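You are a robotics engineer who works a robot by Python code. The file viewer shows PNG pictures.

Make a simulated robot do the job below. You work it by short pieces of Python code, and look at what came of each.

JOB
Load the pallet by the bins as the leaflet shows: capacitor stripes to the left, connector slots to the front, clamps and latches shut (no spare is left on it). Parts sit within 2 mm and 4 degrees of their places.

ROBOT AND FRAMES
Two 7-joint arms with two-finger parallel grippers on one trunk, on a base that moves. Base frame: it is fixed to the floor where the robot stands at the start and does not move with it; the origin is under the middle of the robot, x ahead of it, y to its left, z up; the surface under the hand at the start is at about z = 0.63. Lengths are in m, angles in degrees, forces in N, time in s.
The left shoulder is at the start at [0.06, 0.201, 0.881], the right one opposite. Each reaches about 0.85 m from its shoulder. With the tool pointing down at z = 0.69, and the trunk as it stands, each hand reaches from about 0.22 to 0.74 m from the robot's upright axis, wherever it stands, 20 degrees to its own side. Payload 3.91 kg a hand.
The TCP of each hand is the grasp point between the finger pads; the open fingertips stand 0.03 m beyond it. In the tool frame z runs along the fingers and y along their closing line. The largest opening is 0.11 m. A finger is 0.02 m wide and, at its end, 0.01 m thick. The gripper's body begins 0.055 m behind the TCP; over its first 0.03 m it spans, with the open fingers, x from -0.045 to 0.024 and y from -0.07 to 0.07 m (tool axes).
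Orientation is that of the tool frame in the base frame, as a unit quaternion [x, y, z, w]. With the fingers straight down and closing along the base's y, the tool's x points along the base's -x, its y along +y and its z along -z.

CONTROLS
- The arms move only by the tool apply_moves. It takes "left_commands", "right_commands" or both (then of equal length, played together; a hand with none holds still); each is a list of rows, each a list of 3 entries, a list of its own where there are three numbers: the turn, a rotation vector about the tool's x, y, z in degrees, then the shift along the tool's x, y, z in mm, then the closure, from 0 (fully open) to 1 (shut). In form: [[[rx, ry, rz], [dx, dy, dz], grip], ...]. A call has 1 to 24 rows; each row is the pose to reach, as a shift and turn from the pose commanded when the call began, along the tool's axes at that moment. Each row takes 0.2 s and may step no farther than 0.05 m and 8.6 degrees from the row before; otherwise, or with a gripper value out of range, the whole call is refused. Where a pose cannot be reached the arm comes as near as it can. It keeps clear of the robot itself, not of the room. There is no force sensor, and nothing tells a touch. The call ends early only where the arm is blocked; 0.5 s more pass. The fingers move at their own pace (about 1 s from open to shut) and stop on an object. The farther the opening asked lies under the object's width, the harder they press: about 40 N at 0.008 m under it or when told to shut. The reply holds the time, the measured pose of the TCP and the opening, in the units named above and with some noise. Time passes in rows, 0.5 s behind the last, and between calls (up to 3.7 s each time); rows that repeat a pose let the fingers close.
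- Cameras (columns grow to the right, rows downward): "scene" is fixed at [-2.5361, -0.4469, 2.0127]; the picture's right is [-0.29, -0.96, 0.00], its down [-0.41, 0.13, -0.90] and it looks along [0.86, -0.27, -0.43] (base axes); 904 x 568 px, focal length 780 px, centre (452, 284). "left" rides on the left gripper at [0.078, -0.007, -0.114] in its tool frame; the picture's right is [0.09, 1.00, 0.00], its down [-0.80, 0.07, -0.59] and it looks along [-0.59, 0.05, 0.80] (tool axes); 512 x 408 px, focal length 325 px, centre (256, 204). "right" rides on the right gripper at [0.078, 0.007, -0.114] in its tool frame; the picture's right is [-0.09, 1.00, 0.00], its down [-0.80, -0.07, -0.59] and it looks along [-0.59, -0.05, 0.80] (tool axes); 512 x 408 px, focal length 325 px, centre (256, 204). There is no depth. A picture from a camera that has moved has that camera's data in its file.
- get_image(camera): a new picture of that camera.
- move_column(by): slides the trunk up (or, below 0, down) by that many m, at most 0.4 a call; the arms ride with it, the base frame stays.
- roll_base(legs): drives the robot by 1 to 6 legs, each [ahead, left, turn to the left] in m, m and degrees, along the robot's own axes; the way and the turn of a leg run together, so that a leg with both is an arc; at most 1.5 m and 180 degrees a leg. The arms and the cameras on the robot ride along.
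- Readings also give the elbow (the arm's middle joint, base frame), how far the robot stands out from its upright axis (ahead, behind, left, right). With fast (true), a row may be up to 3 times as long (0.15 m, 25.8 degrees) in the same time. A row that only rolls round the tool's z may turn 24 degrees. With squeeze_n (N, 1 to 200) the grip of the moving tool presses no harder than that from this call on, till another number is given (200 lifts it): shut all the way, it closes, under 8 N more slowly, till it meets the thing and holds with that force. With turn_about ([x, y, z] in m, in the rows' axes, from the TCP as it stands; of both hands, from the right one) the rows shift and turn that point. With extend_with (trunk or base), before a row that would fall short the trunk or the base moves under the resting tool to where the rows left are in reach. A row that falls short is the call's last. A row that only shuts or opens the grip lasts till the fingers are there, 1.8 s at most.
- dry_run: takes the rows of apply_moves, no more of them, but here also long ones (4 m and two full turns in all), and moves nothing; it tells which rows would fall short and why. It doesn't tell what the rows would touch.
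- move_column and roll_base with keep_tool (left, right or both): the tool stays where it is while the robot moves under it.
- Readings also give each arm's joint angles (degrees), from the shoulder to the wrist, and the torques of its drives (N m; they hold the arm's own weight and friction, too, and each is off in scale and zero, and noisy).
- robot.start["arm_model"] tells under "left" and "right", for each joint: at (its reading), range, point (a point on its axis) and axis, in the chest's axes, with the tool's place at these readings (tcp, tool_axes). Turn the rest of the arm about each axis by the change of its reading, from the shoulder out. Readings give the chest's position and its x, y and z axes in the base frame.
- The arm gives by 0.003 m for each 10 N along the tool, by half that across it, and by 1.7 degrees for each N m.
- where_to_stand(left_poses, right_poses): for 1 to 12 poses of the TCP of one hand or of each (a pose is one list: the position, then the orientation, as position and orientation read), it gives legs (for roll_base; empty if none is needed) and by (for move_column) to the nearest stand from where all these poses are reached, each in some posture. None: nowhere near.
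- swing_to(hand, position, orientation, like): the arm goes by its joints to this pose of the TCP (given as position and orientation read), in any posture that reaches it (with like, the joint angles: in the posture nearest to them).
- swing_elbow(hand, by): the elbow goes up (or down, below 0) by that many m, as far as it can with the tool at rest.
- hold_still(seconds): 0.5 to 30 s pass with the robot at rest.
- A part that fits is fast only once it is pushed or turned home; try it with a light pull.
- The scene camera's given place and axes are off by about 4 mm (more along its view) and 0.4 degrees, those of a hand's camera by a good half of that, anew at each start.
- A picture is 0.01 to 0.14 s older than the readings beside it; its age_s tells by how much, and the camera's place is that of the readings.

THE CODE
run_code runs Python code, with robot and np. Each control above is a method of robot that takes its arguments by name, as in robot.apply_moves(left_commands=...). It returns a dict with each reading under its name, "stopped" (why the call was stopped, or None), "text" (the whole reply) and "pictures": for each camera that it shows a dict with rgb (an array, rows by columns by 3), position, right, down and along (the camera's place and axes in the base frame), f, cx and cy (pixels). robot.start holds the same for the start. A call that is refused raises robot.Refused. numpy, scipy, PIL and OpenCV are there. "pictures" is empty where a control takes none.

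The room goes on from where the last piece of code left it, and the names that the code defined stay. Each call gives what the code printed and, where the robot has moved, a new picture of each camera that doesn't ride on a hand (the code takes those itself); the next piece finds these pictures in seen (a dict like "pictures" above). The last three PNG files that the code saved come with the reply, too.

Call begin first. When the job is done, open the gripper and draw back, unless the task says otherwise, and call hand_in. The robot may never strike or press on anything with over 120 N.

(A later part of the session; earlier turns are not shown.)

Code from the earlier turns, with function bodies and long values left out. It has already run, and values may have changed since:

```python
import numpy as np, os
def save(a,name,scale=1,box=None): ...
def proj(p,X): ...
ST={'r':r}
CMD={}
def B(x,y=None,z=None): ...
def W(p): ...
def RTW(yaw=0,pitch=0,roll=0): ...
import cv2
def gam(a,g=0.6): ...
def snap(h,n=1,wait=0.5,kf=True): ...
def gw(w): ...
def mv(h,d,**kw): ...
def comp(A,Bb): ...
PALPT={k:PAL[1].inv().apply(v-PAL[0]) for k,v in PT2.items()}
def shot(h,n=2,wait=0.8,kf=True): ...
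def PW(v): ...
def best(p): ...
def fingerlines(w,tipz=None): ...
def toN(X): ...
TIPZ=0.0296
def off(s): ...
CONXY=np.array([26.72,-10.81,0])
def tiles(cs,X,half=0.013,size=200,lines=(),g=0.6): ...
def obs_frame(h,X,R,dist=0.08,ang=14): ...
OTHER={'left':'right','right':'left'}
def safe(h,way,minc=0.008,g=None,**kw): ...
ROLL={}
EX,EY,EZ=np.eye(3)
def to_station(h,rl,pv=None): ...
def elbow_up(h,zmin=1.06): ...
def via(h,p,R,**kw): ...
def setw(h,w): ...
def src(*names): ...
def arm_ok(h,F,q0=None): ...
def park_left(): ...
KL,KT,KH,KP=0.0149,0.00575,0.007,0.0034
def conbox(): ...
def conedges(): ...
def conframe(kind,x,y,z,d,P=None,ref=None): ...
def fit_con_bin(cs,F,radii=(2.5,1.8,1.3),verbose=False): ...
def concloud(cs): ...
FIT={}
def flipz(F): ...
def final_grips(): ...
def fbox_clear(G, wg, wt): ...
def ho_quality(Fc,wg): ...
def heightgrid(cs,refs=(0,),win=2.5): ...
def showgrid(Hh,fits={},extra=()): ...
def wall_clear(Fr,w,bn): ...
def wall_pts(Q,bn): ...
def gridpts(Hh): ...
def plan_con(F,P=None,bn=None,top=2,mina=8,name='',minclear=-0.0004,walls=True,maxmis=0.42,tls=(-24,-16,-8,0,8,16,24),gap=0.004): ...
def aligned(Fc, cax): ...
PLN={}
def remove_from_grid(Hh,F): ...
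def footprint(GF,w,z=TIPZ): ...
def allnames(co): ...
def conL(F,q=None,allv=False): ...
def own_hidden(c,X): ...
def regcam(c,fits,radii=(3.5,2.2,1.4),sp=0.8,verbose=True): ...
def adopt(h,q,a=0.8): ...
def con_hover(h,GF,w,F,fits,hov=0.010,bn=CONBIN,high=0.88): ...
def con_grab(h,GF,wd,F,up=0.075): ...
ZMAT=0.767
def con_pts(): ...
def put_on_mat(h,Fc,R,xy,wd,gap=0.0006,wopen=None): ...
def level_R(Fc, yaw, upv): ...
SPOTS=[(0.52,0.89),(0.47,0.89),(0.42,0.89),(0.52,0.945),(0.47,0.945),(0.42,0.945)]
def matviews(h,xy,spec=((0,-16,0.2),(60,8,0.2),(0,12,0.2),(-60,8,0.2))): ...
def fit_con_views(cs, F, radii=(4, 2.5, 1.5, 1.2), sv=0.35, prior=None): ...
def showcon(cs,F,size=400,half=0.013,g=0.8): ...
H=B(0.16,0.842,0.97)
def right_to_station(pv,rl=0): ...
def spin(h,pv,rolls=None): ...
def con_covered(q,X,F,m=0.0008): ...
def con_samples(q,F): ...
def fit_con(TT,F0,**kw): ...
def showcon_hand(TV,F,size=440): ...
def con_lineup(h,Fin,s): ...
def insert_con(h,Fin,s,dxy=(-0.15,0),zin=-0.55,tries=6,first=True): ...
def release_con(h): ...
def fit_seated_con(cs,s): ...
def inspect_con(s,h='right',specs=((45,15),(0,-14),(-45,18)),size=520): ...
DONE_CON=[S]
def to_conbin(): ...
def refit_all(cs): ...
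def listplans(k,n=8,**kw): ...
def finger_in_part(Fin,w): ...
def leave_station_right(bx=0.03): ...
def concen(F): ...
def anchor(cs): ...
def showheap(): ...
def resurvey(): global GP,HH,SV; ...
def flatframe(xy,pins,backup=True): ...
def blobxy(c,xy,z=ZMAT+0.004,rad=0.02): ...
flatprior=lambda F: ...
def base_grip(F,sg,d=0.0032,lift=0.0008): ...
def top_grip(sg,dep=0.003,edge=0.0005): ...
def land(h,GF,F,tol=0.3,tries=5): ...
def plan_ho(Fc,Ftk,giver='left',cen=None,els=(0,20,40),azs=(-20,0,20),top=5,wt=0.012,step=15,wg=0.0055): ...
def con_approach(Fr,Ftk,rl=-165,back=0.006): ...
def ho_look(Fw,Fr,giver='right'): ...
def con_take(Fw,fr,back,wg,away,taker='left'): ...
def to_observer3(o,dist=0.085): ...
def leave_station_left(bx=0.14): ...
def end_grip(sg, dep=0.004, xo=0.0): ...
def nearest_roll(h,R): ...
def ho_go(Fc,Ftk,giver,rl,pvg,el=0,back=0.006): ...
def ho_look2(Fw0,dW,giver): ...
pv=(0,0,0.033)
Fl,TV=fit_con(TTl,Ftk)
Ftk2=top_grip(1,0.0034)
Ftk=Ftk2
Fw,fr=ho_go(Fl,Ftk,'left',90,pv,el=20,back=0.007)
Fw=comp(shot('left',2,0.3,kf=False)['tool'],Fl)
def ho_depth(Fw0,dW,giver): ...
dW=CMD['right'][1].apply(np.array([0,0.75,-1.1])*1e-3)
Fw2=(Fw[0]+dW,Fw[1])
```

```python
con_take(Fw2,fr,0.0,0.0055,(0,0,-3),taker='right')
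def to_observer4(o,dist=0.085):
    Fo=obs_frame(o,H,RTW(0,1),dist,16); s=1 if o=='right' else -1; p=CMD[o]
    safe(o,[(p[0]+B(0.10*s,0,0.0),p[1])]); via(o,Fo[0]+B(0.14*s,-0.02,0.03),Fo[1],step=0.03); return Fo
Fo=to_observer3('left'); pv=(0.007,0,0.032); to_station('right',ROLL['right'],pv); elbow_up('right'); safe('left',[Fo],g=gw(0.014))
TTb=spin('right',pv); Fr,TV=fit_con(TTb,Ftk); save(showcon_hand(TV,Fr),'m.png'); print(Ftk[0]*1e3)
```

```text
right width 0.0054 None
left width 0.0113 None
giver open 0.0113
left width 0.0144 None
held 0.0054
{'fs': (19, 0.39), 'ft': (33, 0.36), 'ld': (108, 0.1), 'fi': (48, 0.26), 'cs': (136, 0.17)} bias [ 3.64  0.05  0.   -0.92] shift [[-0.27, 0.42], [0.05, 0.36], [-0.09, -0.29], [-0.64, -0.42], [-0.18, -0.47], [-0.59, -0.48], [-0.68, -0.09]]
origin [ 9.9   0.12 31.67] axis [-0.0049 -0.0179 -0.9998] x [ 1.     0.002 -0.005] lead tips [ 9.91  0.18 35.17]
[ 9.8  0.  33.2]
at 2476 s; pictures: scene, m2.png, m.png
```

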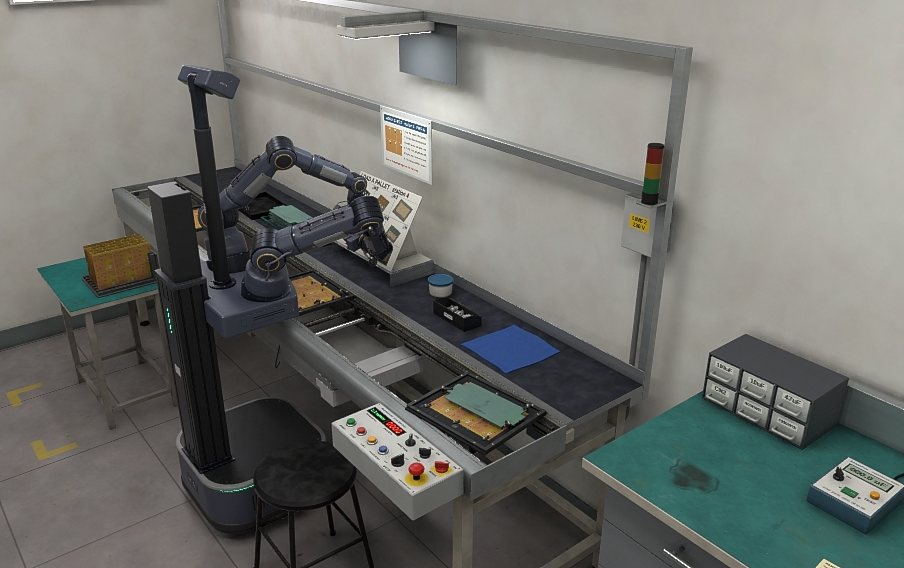

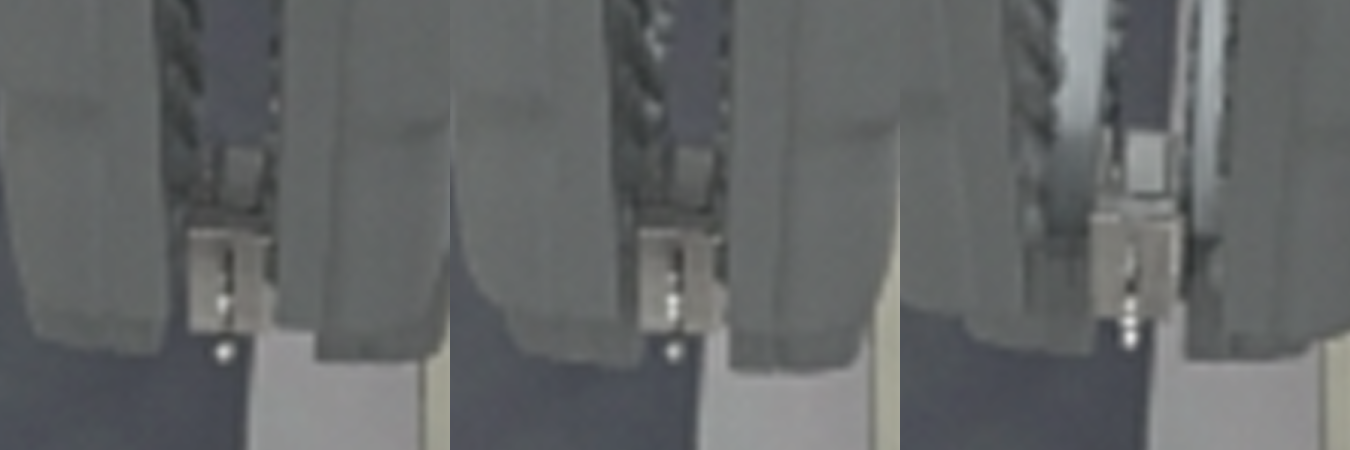

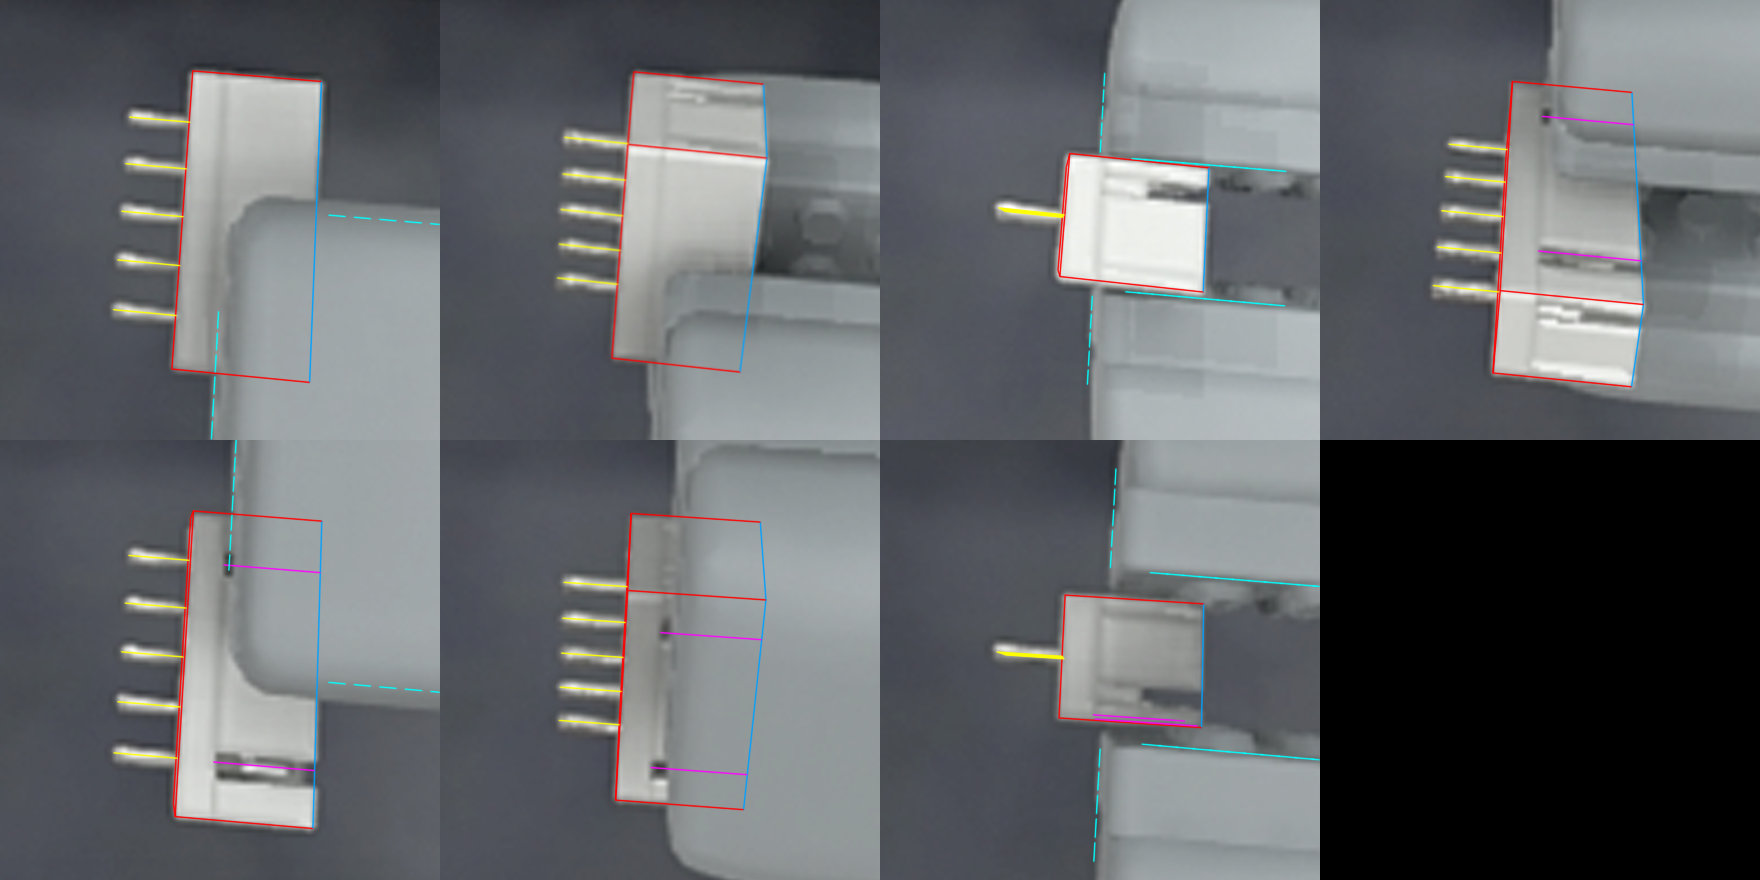

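```python
leave_station_right(0.02)
S=(0,1)
c=con_lineup('right',Fr,S)
```

```text
base [ 0.0147  0.2574 -0.2   ] None
 tips [-0.14 -0.14 20.64] rot [ 0.32 -0.04  0.27] n 75 w 0.0054
  servo tips [-0.14 -0.15 20.64] rot [ 0.32 -0.04  0.26] n 75 w 0.0054
  servo tips [-0.57 -0.02  9.71] rot [-0.12  0.28  0.28] n 67 w 0.0054
  servo tips [0.02 0.43 9.83] rot [-0.12  0.27  0.27] n 68 w 0.0054
at 2498 s; pictures: scene, m.png
```

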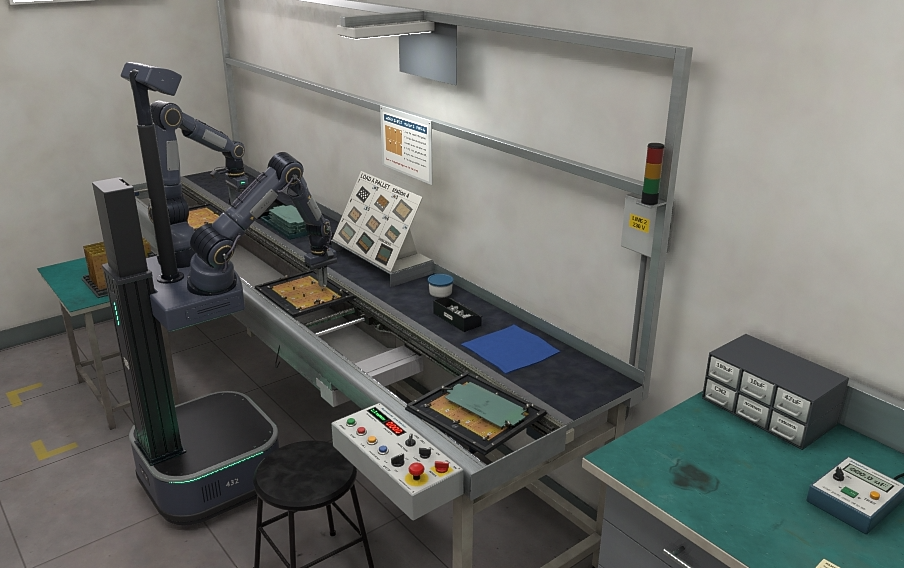

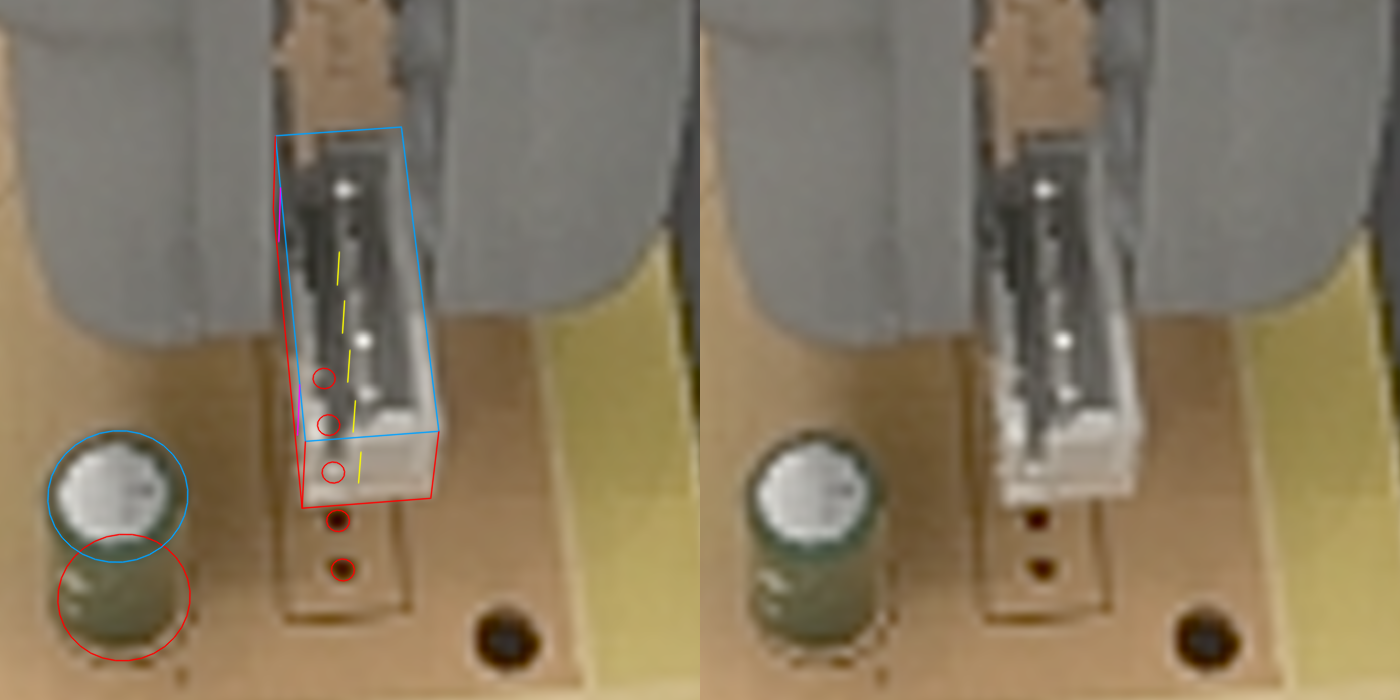

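```python
for k,v in PALPT.items(): print(k,np.round(v,1),np.round(toN(PW(np.r_[v[:2],10])),1))
print(CONXY+off(S))
save(cv2.resize(gam(c['rgb'],0.8).astype(np.uint8)[::-1,::-1],None,fx=2.6,fy=2.6,interpolation=cv2.INTER_CUBIC),'m.png')
```

```text
sBL [-0.1  0.1  0. ] [-0.1 -0.2  9.8]
sBR [0.1 0.1 0. ] [ 0.1 -0.2  9.8]
sRB [0.1 0.1 0. ] [ 0.1 -0.2  9.8]
sRF [ 0.1 -0.1  0. ] [ 0.1 -0.4  9.8]
cB [-0.   0.1  0. ] [-0.  -0.2  9.8]
lBR [0.1 0.1 0. ] [ 0.1 -0.2  9.8]
lR [ 0.1 -0.   0. ] [ 0.1 -0.3  9.8]
lL [-0.1 -0.   0. ] [-0.1 -0.3  9.8]
cFM [-0.  -0.1  0. ] [-0.  -0.4  9.8]
cFR [ 0.1 -0.1  0. ] [ 0.1 -0.4  9.8]
pL [-0.1 -0.1  0. ] [-0.1 -0.3  9.8]
pFR [ 0.1 -0.1  0. ] [ 0.1 -0.4  9.8]
pB [0.1 0.1 0. ] [ 0.1 -0.2  9.8]
pR [0.1 0.  0. ] [ 0.1 -0.2  9.8]
cFL [-0.1 -0.1  0. ] [-0.1 -0.4  9.8]
pFL [-0.1 -0.1  0. ] [-0.1 -0.4  9.8]
sLF [-0.2 -0.1  0. ] [-0.2 -0.4  9.8]
[26.72 66.19  0.  ]
at 2498 s; pictures: m.png
```

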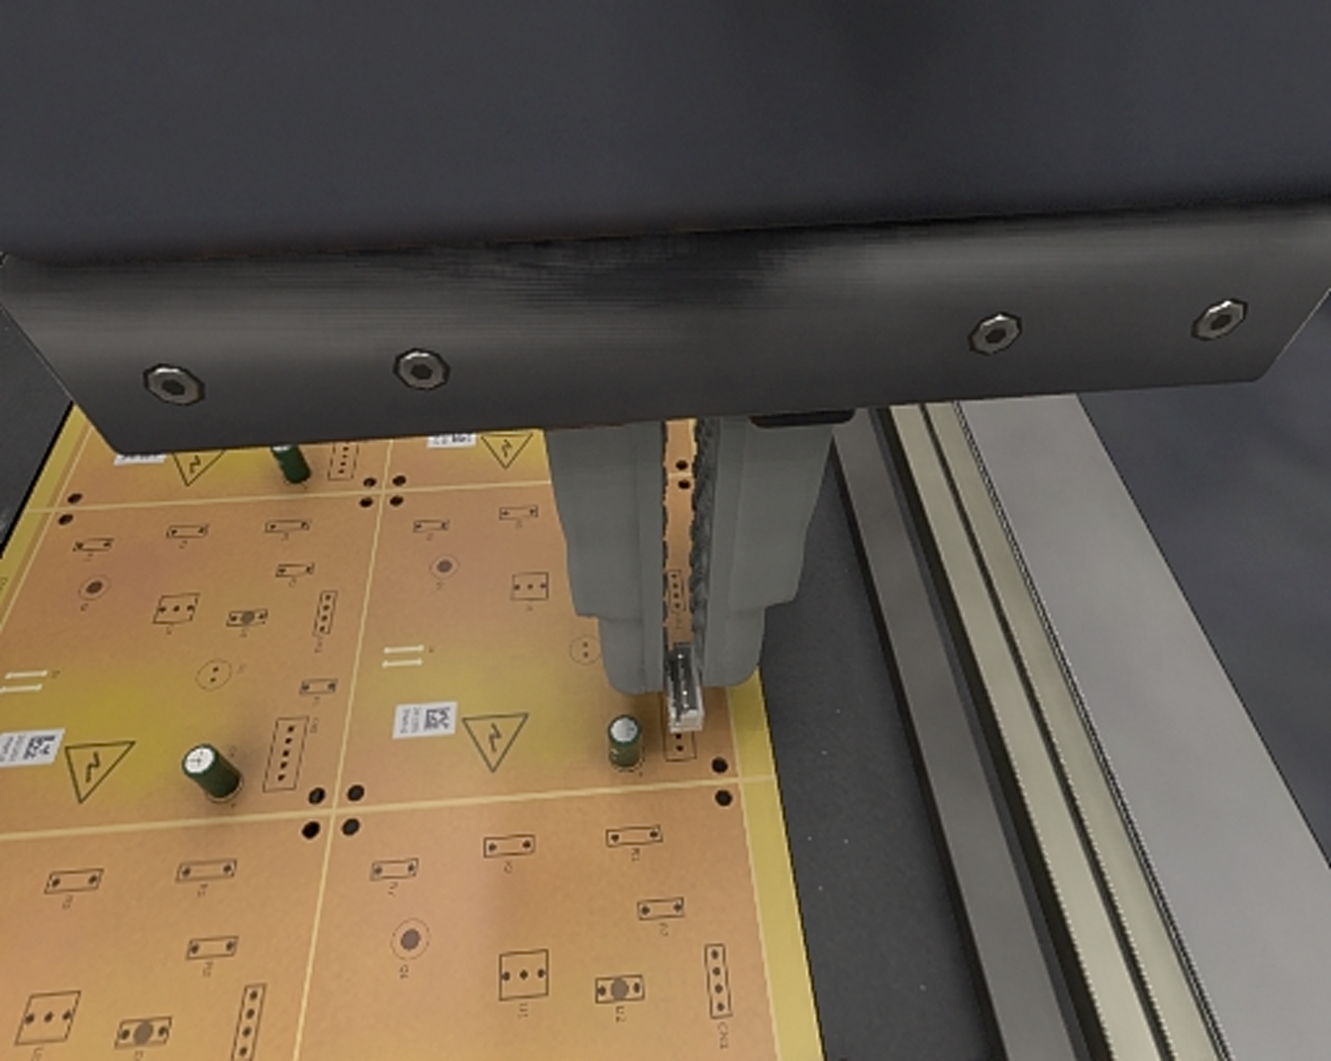

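```python
for k,v in PALPT.items(): print(k,np.round(np.array(v)*1e3,1))
```

```text
sBL [-107.1  117.6    9.2]
sBR [104.  118.1   8.1]
sRB [143.6  91.9   8.9]
sRF [143.5 -96.7   8.8]
cB [-6.7 91.2  8.5]
lBR [108.3  90.   22.5]
lR [123.7  -9.5  22.8]
lL [-126.7   -7.5   22.2]
cFM [ -0.8 -91.5   8.6]
cFR [108.  -91.6   8.8]
pL [-120.7  -59.7    3.7]
pFR [ 87.2 -87.    4. ]
pB [87.1 86.8  3.9]
pR [120.5  45.5   3.4]
cFL [-110.8  -91.6    7.7]
pFL [-90.5 -87.2   3.3]
sLF [-150.3  -99.9    0.8]
at 2498 s; pictures: none, as the robot has not moved
```

```python
ok,e=insert_con('right',Fr,S,dxy=(0,0))
```

```text
feed 2.5 tips [-0.33  0.19  2.56] rot [-0.12  0.26  0.26] n 62 w 0.0054
     torques [-7.9, -16.77, 0.6, -4.51, -0.05, -0.16, -0.08]
  up   tips [-0.48  0.38  1.12] rot [-0.13  0.26  0.26] n 61 w 0.0054
  peck tips [-0.27  0.12  0.17] rot [-0.1   0.27  0.27] n 59 w 0.0054
  up   tips [-0.24 -0.5   0.51] rot [-0.15  0.26  0.27] n 61 w 0.0054
  peck tips [-0.16  0.16  0.17] rot [-0.14  0.28  0.25] n 59 w 0.0054
  up   tips [-0.14 -0.44  0.46] rot [-0.17  0.26  0.26] n 61 w 0.0054
  peck tips [-0.14  0.17  0.17] rot [-0.12  0.3   0.25] n 60 w 0.0054
  up   tips [-0.13 -0.44  0.44] rot [-0.16  0.26  0.26] n 61 w 0.0054
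  peck tips [-0.21  0.17  0.17] rot [-0.18  0.23  0.23] n 61 w 0.0054
  up   tips [-0.23 -0.43  1.48] rot [-0.13  0.26  0.23] n 61 w 0.0054
  peck tips [-0.07 -0.14 -1.16] rot [-0.11  0.27  0.22] n 59 w 0.0054
feed -2.3 tips [ 0.16  0.18 -2.19] rot [-0.19  0.28  0.15] n 59 w 0.0054
     torques [-8.05, -17.08, 0.72, -5.15, -0.08, -0.45, -0.11]
feed -3.4 tips [ 0.48  0.16 -3.16] rot [-0.15  0.28  0.17] n 57 w 0.0054
     torques [-7.5, -16.59, 0.4, -4.27, -0.1, -0.11, -0.09]
feed -4.4 tips [ 0.2   0.13 -3.31] rot [-0.03  0.28  0.17] n 56 w 0.0054
     torques [-7.05, -15.01, 0.28, -3.38, -0.03, -0.02, -0.09]
True
at 2515 s; pictures: scene, m.png
```

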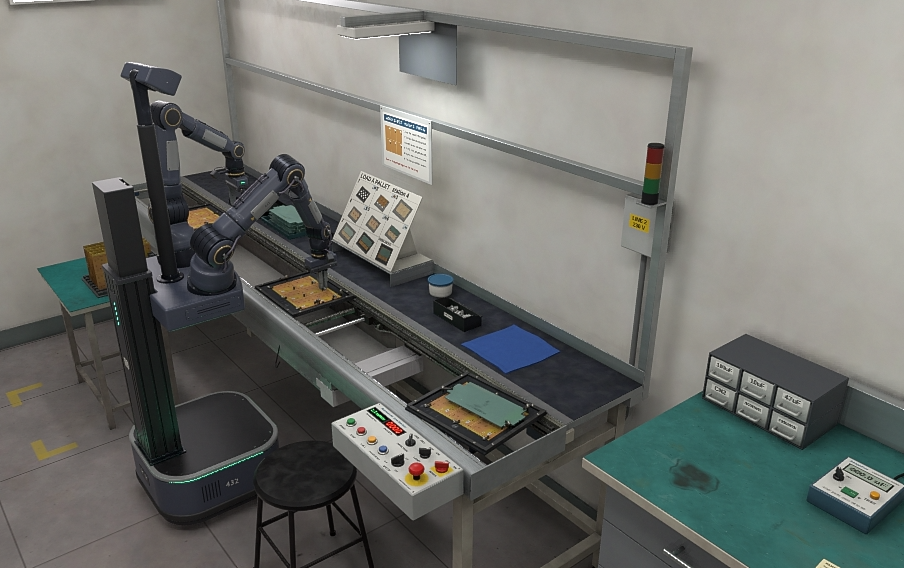

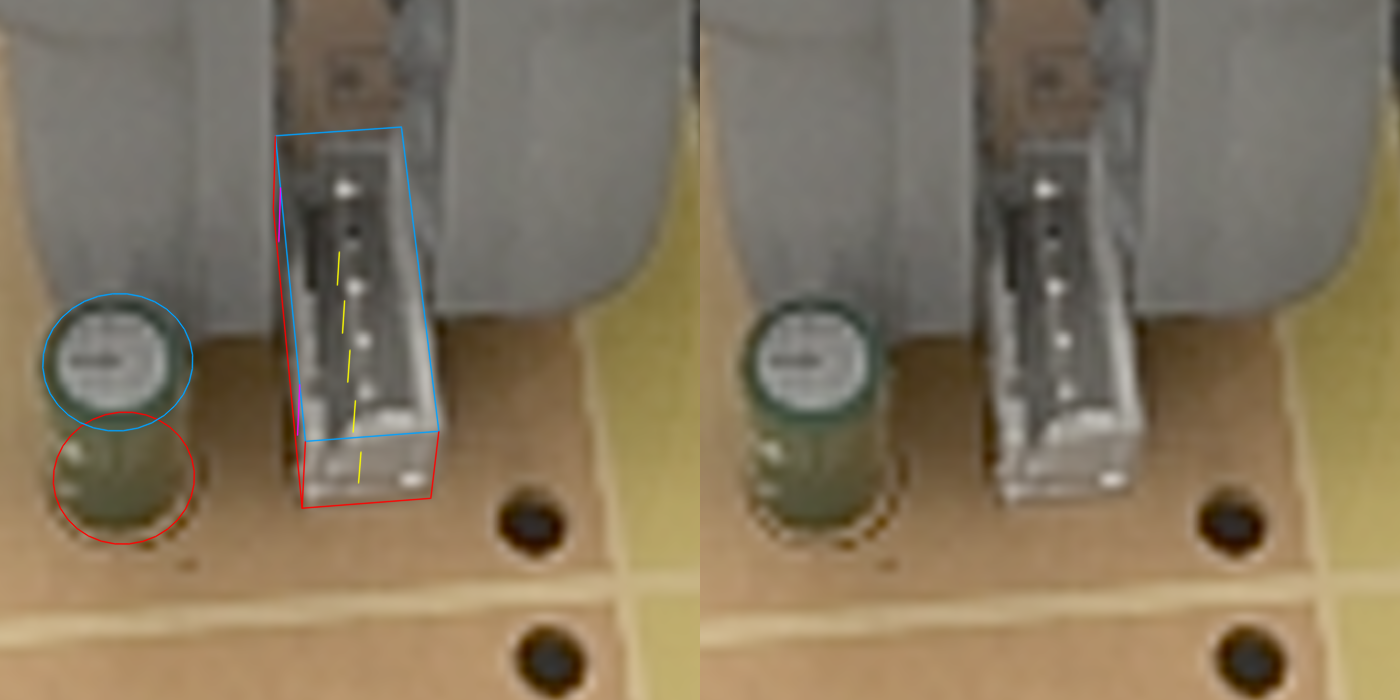

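```python
release_con('right'); cs=inspect_con(S,'right'); DONE_CON.append(S)
```

```text
right width 0.0105 None
right width 0.1097 None
con (0, 1) offset [0.05 0.15 0.35] rot [-2.4  0.1  0.4] n 122 res 0.09
at 2530 s; pictures: scene, m2.png
```

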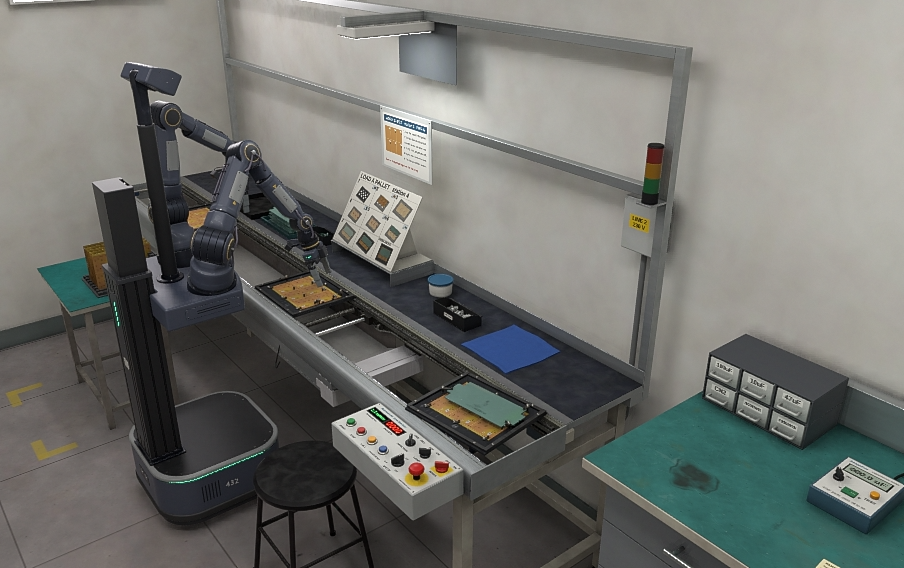

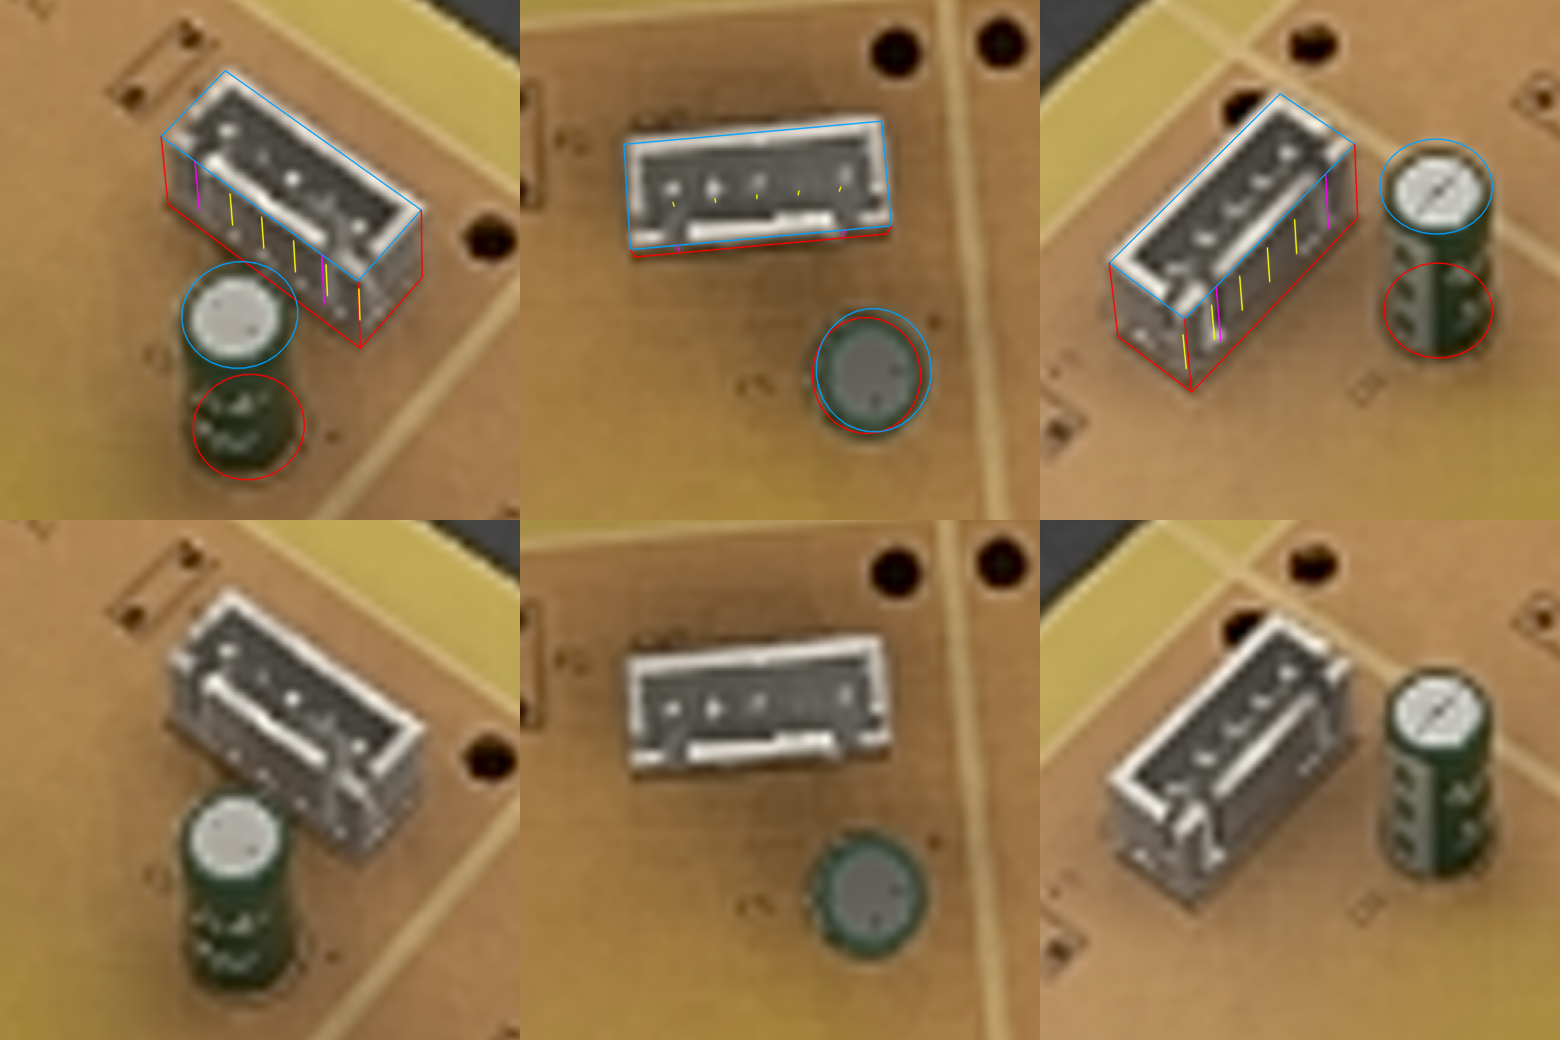

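```python
park_left(); to_conbin(); resurvey()
```

```text
base [0.2014 0.4498 0.1   ] None
tracks 251 res 0.26692044301225337 -> 0.20575959796269672 [[-0.1, 0.0, 0.2], [0.1, 0.1, -0.2], [-0.1, -0.0, -0.1], [-0.1, -0.1, 0.1], [0.1, -0.0, -0.2], [0.0, -0.0, 0.1]]
common shift [-0.47  1.04 -0.34]
  e2 moved 0.8 (108, 0.07, 0.11)
  p2 moved 1.5 (203, 0.07, 0.11)
  p3 moved 0.3 (178, 0.19, -0.09)
floor off by -0.33
at 2556 s; pictures: scene, m.png
```

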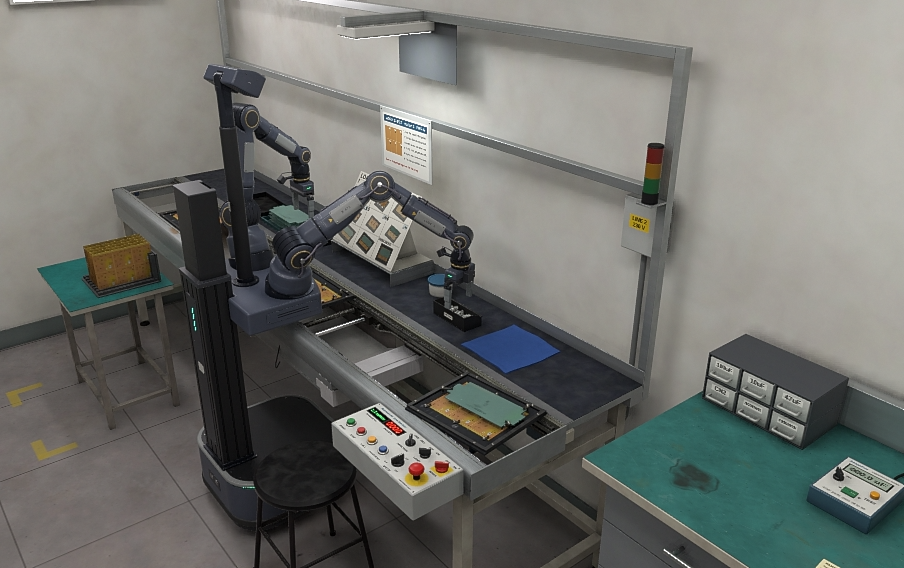

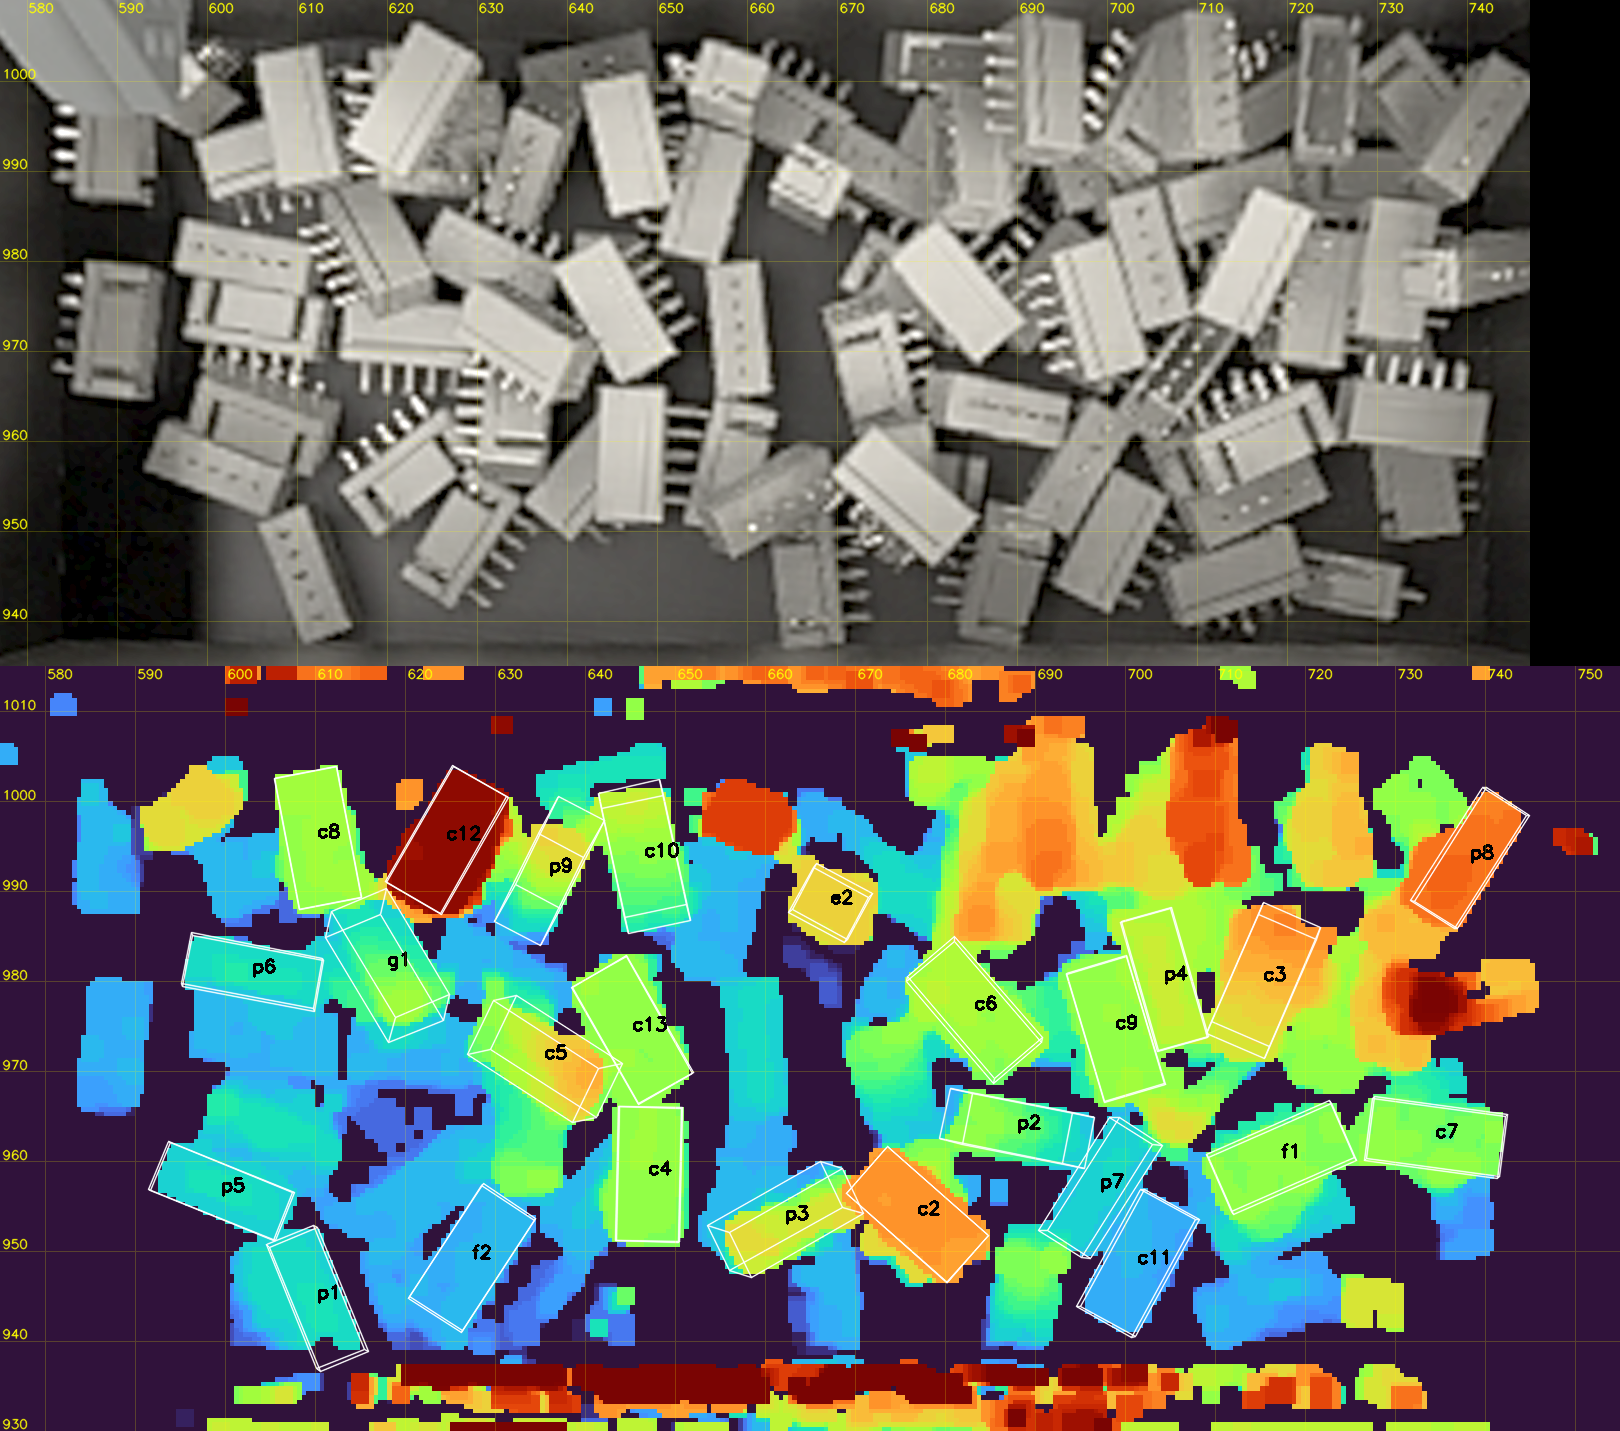

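```python
for k in ('e2','c2','c3','c5','c6','c12','c13','c4','f1','p3','p2','c7','g1'):
    listplans(k,n=3,minclear=-0.001,gap=0.003)
```

```text
any  e2 score 5.4 close y yaw 62 tilt -8 bx 1 depth 3.5 area 21 clear -0.6 wall 1.3 mis 2
0 score 5.4 close y yaw 62 tilt -8 bx 1 depth 3.5 area 21 clear -0.6 wall 1.3 w 9.3 mis 2 [-0.12  0.07 -0.99]
2 score 5.2 close y yaw 62 tilt -16 bx 2 depth 4.0 area 22 clear -0.7 wall 1.3 w 9.3 mis 2 [-0.24  0.13 -0.96]
5 score 4.6 close y yaw 62 tilt 0 bx -1 depth 3.5 area 24 clear -1.0 wall 1.3 w 9.3 mis 2 [ 0.  0. -1.]
 any  c2 score 10.3 close x yaw -31 tilt 8 bx 5 depth 3.0 area 18 clear 1.2 wall 3.0 mis 10
0 score 10.3 close x yaw -31 tilt 8 bx 5 depth 3.0 area 18 clear 1.2 wall 3.0 w 18.9 mis 10 [-0.07 -0.12 -0.99]
4 score 9.3 close x yaw -31 tilt 0 bx 8 depth 4.0 area 18 clear 1.4 wall 1.6 w 18.9 mis 10 [ 0.  0. -1.]
32 score 7.5 close x yaw -41 tilt 8 bx 7 depth 2.0 area 8 clear 1.3 wall 1.7 w 17.9 mis 0 [-0.09 -0.1  -0.99]
 any  c3 score 2.9 close x yaw 75 tilt 16 bx -8 depth 3.0 area 9 clear -0.2 wall 7.3 mis 13
0 score 2.9 close x yaw 75 tilt 16 bx -8 depth 3.0 area 9 clear -0.2 wall 7.3 w 19.6 mis 13 [ 0.29  0.03 -0.96]
1 score 2.2 close x yaw 74 tilt 24 bx -8 depth 3.5 area 10 clear -0.4 wall 5.6 w 19.6 mis 13 [ 0.42 -0.01 -0.91]
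 any  c5 score 1.6 close x yaw -33 tilt 0 bx -5 depth 2.5 area 11 clear -0.6 wall 7.1 mis 21
0 score 1.6 close x yaw -33 tilt 0 bx -5 depth 2.5 area 11 clear -0.6 wall 7.1 w 19.7 mis 21 [ 0.  0. -1.]
3 score 1.5 close x yaw -33 tilt 8 bx -5 depth 2.5 area 9 clear -0.4 wall 11.4 w 19.7 mis 21 [-0.08 -0.12 -0.99]
5 score 1.3 close x yaw -43 tilt 0 bx -5 depth 2.5 area 11 clear -0.6 wall 5.4 w 20.2 mis 23 [ 0.  0. -1.]
at 2556 s; pictures: none, as the robot has not moved
```

```python
K_='c2'; F=FIT[K_]; print(W(F[0]).round(4),[W(F[1].apply(a)).round(2) for a in np.eye(3)])
r=PLN[K_][0][0]; GF,w=r[9],r[10]
con_hover('right',GF,w,F,list(FIT.values()))
```

```text
[0.6746 0.9515 0.7845] [array([-0.75,  0.66, -0.  ]), array([-0.,  0.,  1.]), array([0.66, 0.75, 0.  ])]
reach True 53 [ 17.  59. -32.  61.  12.  62.  -7.] wall 3.0
right width 0.0187 None
regcam n 599 res 0.12 shift [-0.21  0.41 -0.23]
regcam n 501 res 0.11 shift [1.23 0.4  0.26]
at 2567 s; pictures: scene, m.png
```

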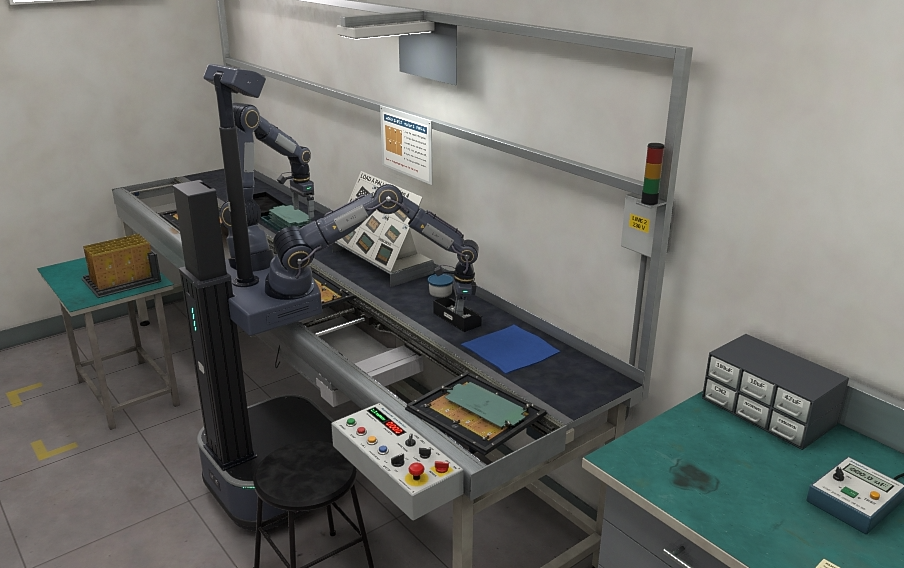

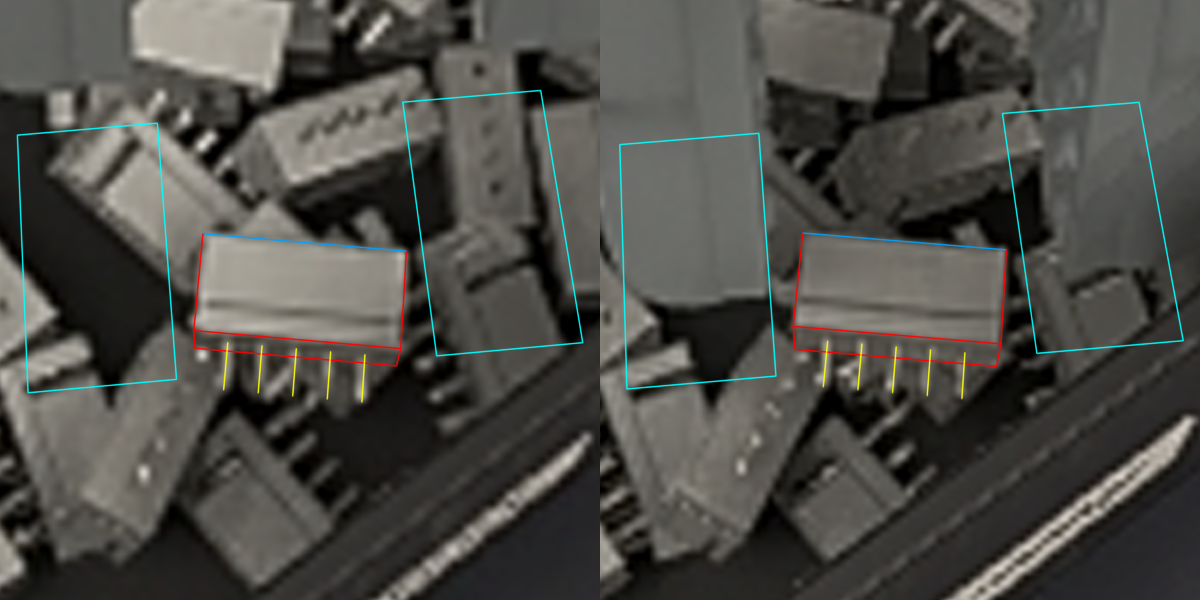

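```python
Fc=con_grab('right',GF,KL,F)
Fc=aligned(Fc,'x'); print((Fc[0]*1e3).round(1),Fc[1].as_matrix().round(2))
```

```text
at depth err [ 1.  -1.1 -0.1  0.  -0.2 -0. ] [-8.61, -20.54, -2.13, -6.82, -0.06, 0.13, -0.09]
right width 0.0142 None
lifted width 0.0142
[ 8.5 -0.  29.9] [[ 0.    0.14 -0.99]
 [ 1.    0.    0.  ]
 [ 0.   -0.99 -0.14]]
at 2576 s; pictures: scene, m.png
```

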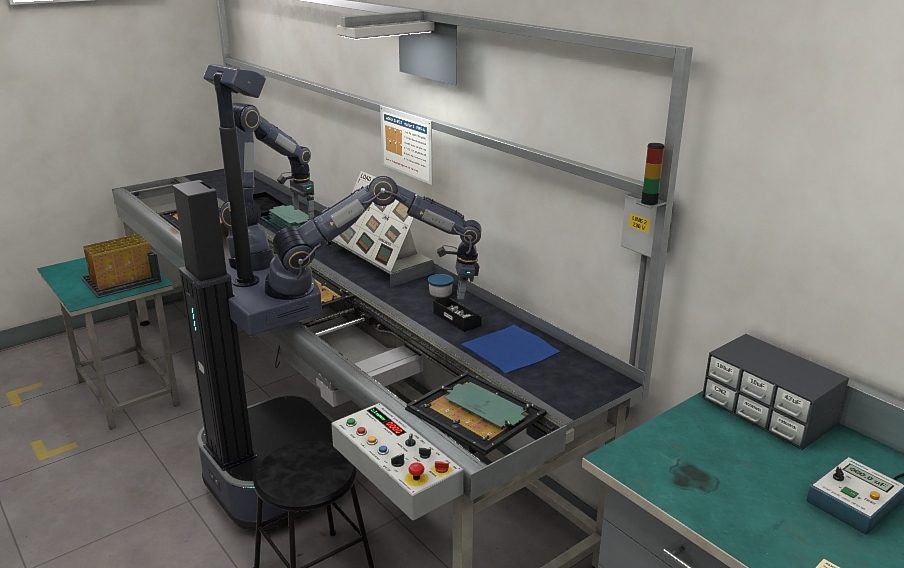

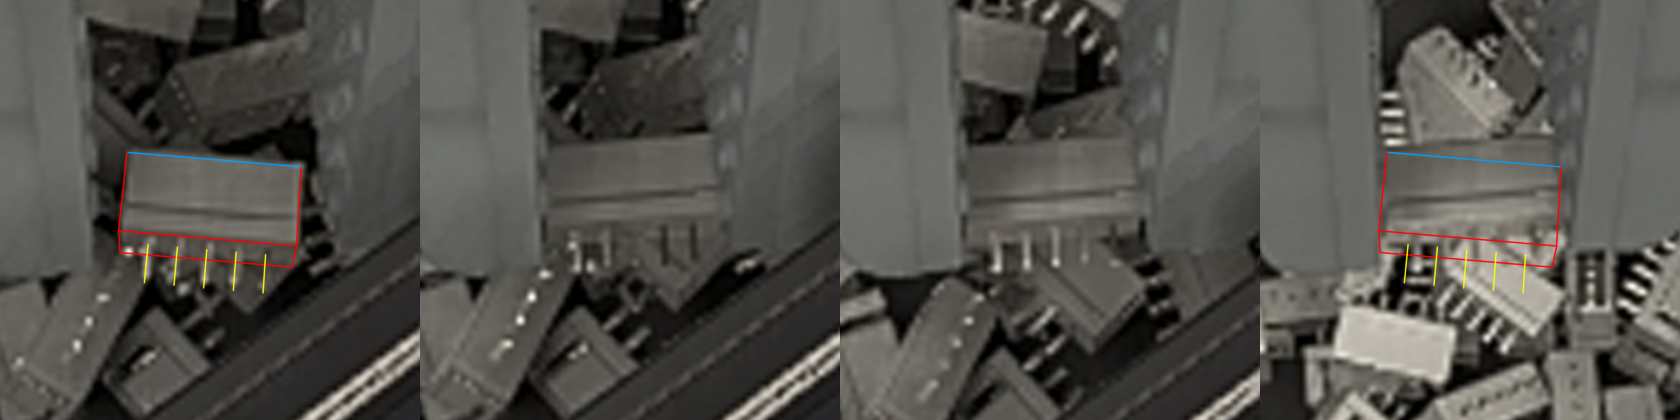

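```python
del FIT[K_]
for yaw in (-100,-80,-60,0,60,80,100,120):
    ok,mg,el,q=arm_ok('right',(B(*SPOTS[0],ZMAT+0.031),RTW(yaw,0))); print(yaw,ok,round(mg),q.round())
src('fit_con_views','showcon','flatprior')
```

```text
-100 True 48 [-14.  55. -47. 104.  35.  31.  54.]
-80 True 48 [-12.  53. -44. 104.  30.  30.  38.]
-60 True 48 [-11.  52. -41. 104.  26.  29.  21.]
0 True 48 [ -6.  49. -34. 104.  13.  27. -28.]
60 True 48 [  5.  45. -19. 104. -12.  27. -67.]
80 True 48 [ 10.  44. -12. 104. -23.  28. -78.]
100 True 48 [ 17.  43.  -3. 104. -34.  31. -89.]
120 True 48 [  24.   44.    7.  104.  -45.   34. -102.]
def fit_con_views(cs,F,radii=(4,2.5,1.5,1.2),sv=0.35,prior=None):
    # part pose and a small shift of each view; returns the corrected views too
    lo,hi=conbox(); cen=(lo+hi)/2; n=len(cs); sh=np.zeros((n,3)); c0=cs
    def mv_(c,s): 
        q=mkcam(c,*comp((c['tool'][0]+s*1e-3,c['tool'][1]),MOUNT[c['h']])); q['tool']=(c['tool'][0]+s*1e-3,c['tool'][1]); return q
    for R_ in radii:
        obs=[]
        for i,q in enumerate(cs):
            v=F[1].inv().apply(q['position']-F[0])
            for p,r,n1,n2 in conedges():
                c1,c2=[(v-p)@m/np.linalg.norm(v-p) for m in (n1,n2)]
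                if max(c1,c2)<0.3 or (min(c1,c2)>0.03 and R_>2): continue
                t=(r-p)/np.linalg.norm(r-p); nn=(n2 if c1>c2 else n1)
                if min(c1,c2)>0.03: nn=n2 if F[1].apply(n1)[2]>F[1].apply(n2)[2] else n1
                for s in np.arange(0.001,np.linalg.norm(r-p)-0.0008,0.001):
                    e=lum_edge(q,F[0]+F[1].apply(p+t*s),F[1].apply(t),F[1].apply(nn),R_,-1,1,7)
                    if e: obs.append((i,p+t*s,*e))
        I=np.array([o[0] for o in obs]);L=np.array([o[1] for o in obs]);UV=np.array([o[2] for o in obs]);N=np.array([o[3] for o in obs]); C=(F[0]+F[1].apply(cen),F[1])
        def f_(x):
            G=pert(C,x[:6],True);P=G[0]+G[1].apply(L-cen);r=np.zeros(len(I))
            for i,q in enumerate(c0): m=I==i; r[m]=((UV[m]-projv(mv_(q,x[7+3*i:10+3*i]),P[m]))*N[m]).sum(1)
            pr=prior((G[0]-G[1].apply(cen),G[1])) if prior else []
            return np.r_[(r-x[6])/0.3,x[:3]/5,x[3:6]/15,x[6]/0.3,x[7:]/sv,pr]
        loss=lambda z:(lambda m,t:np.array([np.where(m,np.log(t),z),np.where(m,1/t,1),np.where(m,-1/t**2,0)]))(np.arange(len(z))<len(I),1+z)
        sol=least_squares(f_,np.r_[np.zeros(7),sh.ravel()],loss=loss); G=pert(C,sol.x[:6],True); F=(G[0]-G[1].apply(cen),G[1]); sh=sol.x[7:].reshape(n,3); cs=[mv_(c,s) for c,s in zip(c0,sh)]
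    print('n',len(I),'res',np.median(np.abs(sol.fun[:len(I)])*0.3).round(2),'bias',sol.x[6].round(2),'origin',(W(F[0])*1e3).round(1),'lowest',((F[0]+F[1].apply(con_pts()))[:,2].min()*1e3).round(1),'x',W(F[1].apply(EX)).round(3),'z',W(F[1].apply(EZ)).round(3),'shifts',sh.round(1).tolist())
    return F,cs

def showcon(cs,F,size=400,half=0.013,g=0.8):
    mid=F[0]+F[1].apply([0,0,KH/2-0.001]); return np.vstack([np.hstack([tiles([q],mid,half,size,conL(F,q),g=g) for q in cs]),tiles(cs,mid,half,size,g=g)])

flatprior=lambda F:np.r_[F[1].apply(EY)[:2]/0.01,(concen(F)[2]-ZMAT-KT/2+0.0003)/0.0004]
at 2576 s; pictures: none, as the robot has not moved
```

```python
R=level_R(Fc,100,EY); put_on_mat('right',Fc,R,SPOTS[0],KL,gap=0.0012)
pins=-W(R.apply(Fc[1].apply(EZ))); print(pins)
import shutil; shutil.copy('m.png','m2.png')
mv('right',(0,0,0.03),step=0.02)
cs=matviews('right',SPOTS[0],((60,8,0.2),(0,-16,0.2),(0,12,0.2),(-60,8,0.2)))
xy=blobxy(cs[1],SPOTS[0]); print(xy); F0=flatframe(xy,pins[:2],True); F,cs=fit_con_views(cs,F0,prior=flatprior); save(showcon(cs,F),'m.png')
```

```text
finger above part bottom 0.8
torques [-7.23, -14.6, -0.71, -3.98, -0.1, -0.14, -0.08] [-7.32, -14.94, -0.7, -3.85, -0.11, -0.14, -0.08]
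right width 0.0201 None
right width 0.0602 None
[ 0.9848  0.1736 -0.    ]
(np.float64(0.5187138392857142), np.float64(0.8896659226190476))
n 213 res 0.08 bias 0.11 origin [522.1 890.  769.6] lowest 766.7 x [ 0.176 -0.984  0.005] z [-0.984 -0.176 -0.003] shifts [[-0.2, -0.2, 0.1], [-0.0, 0.2, 0.0], [-0.2, -0.1, -0.1], [0.4, 0.2, -0.1]]
at 2607 s; pictures: scene, m2.png, m.png
```

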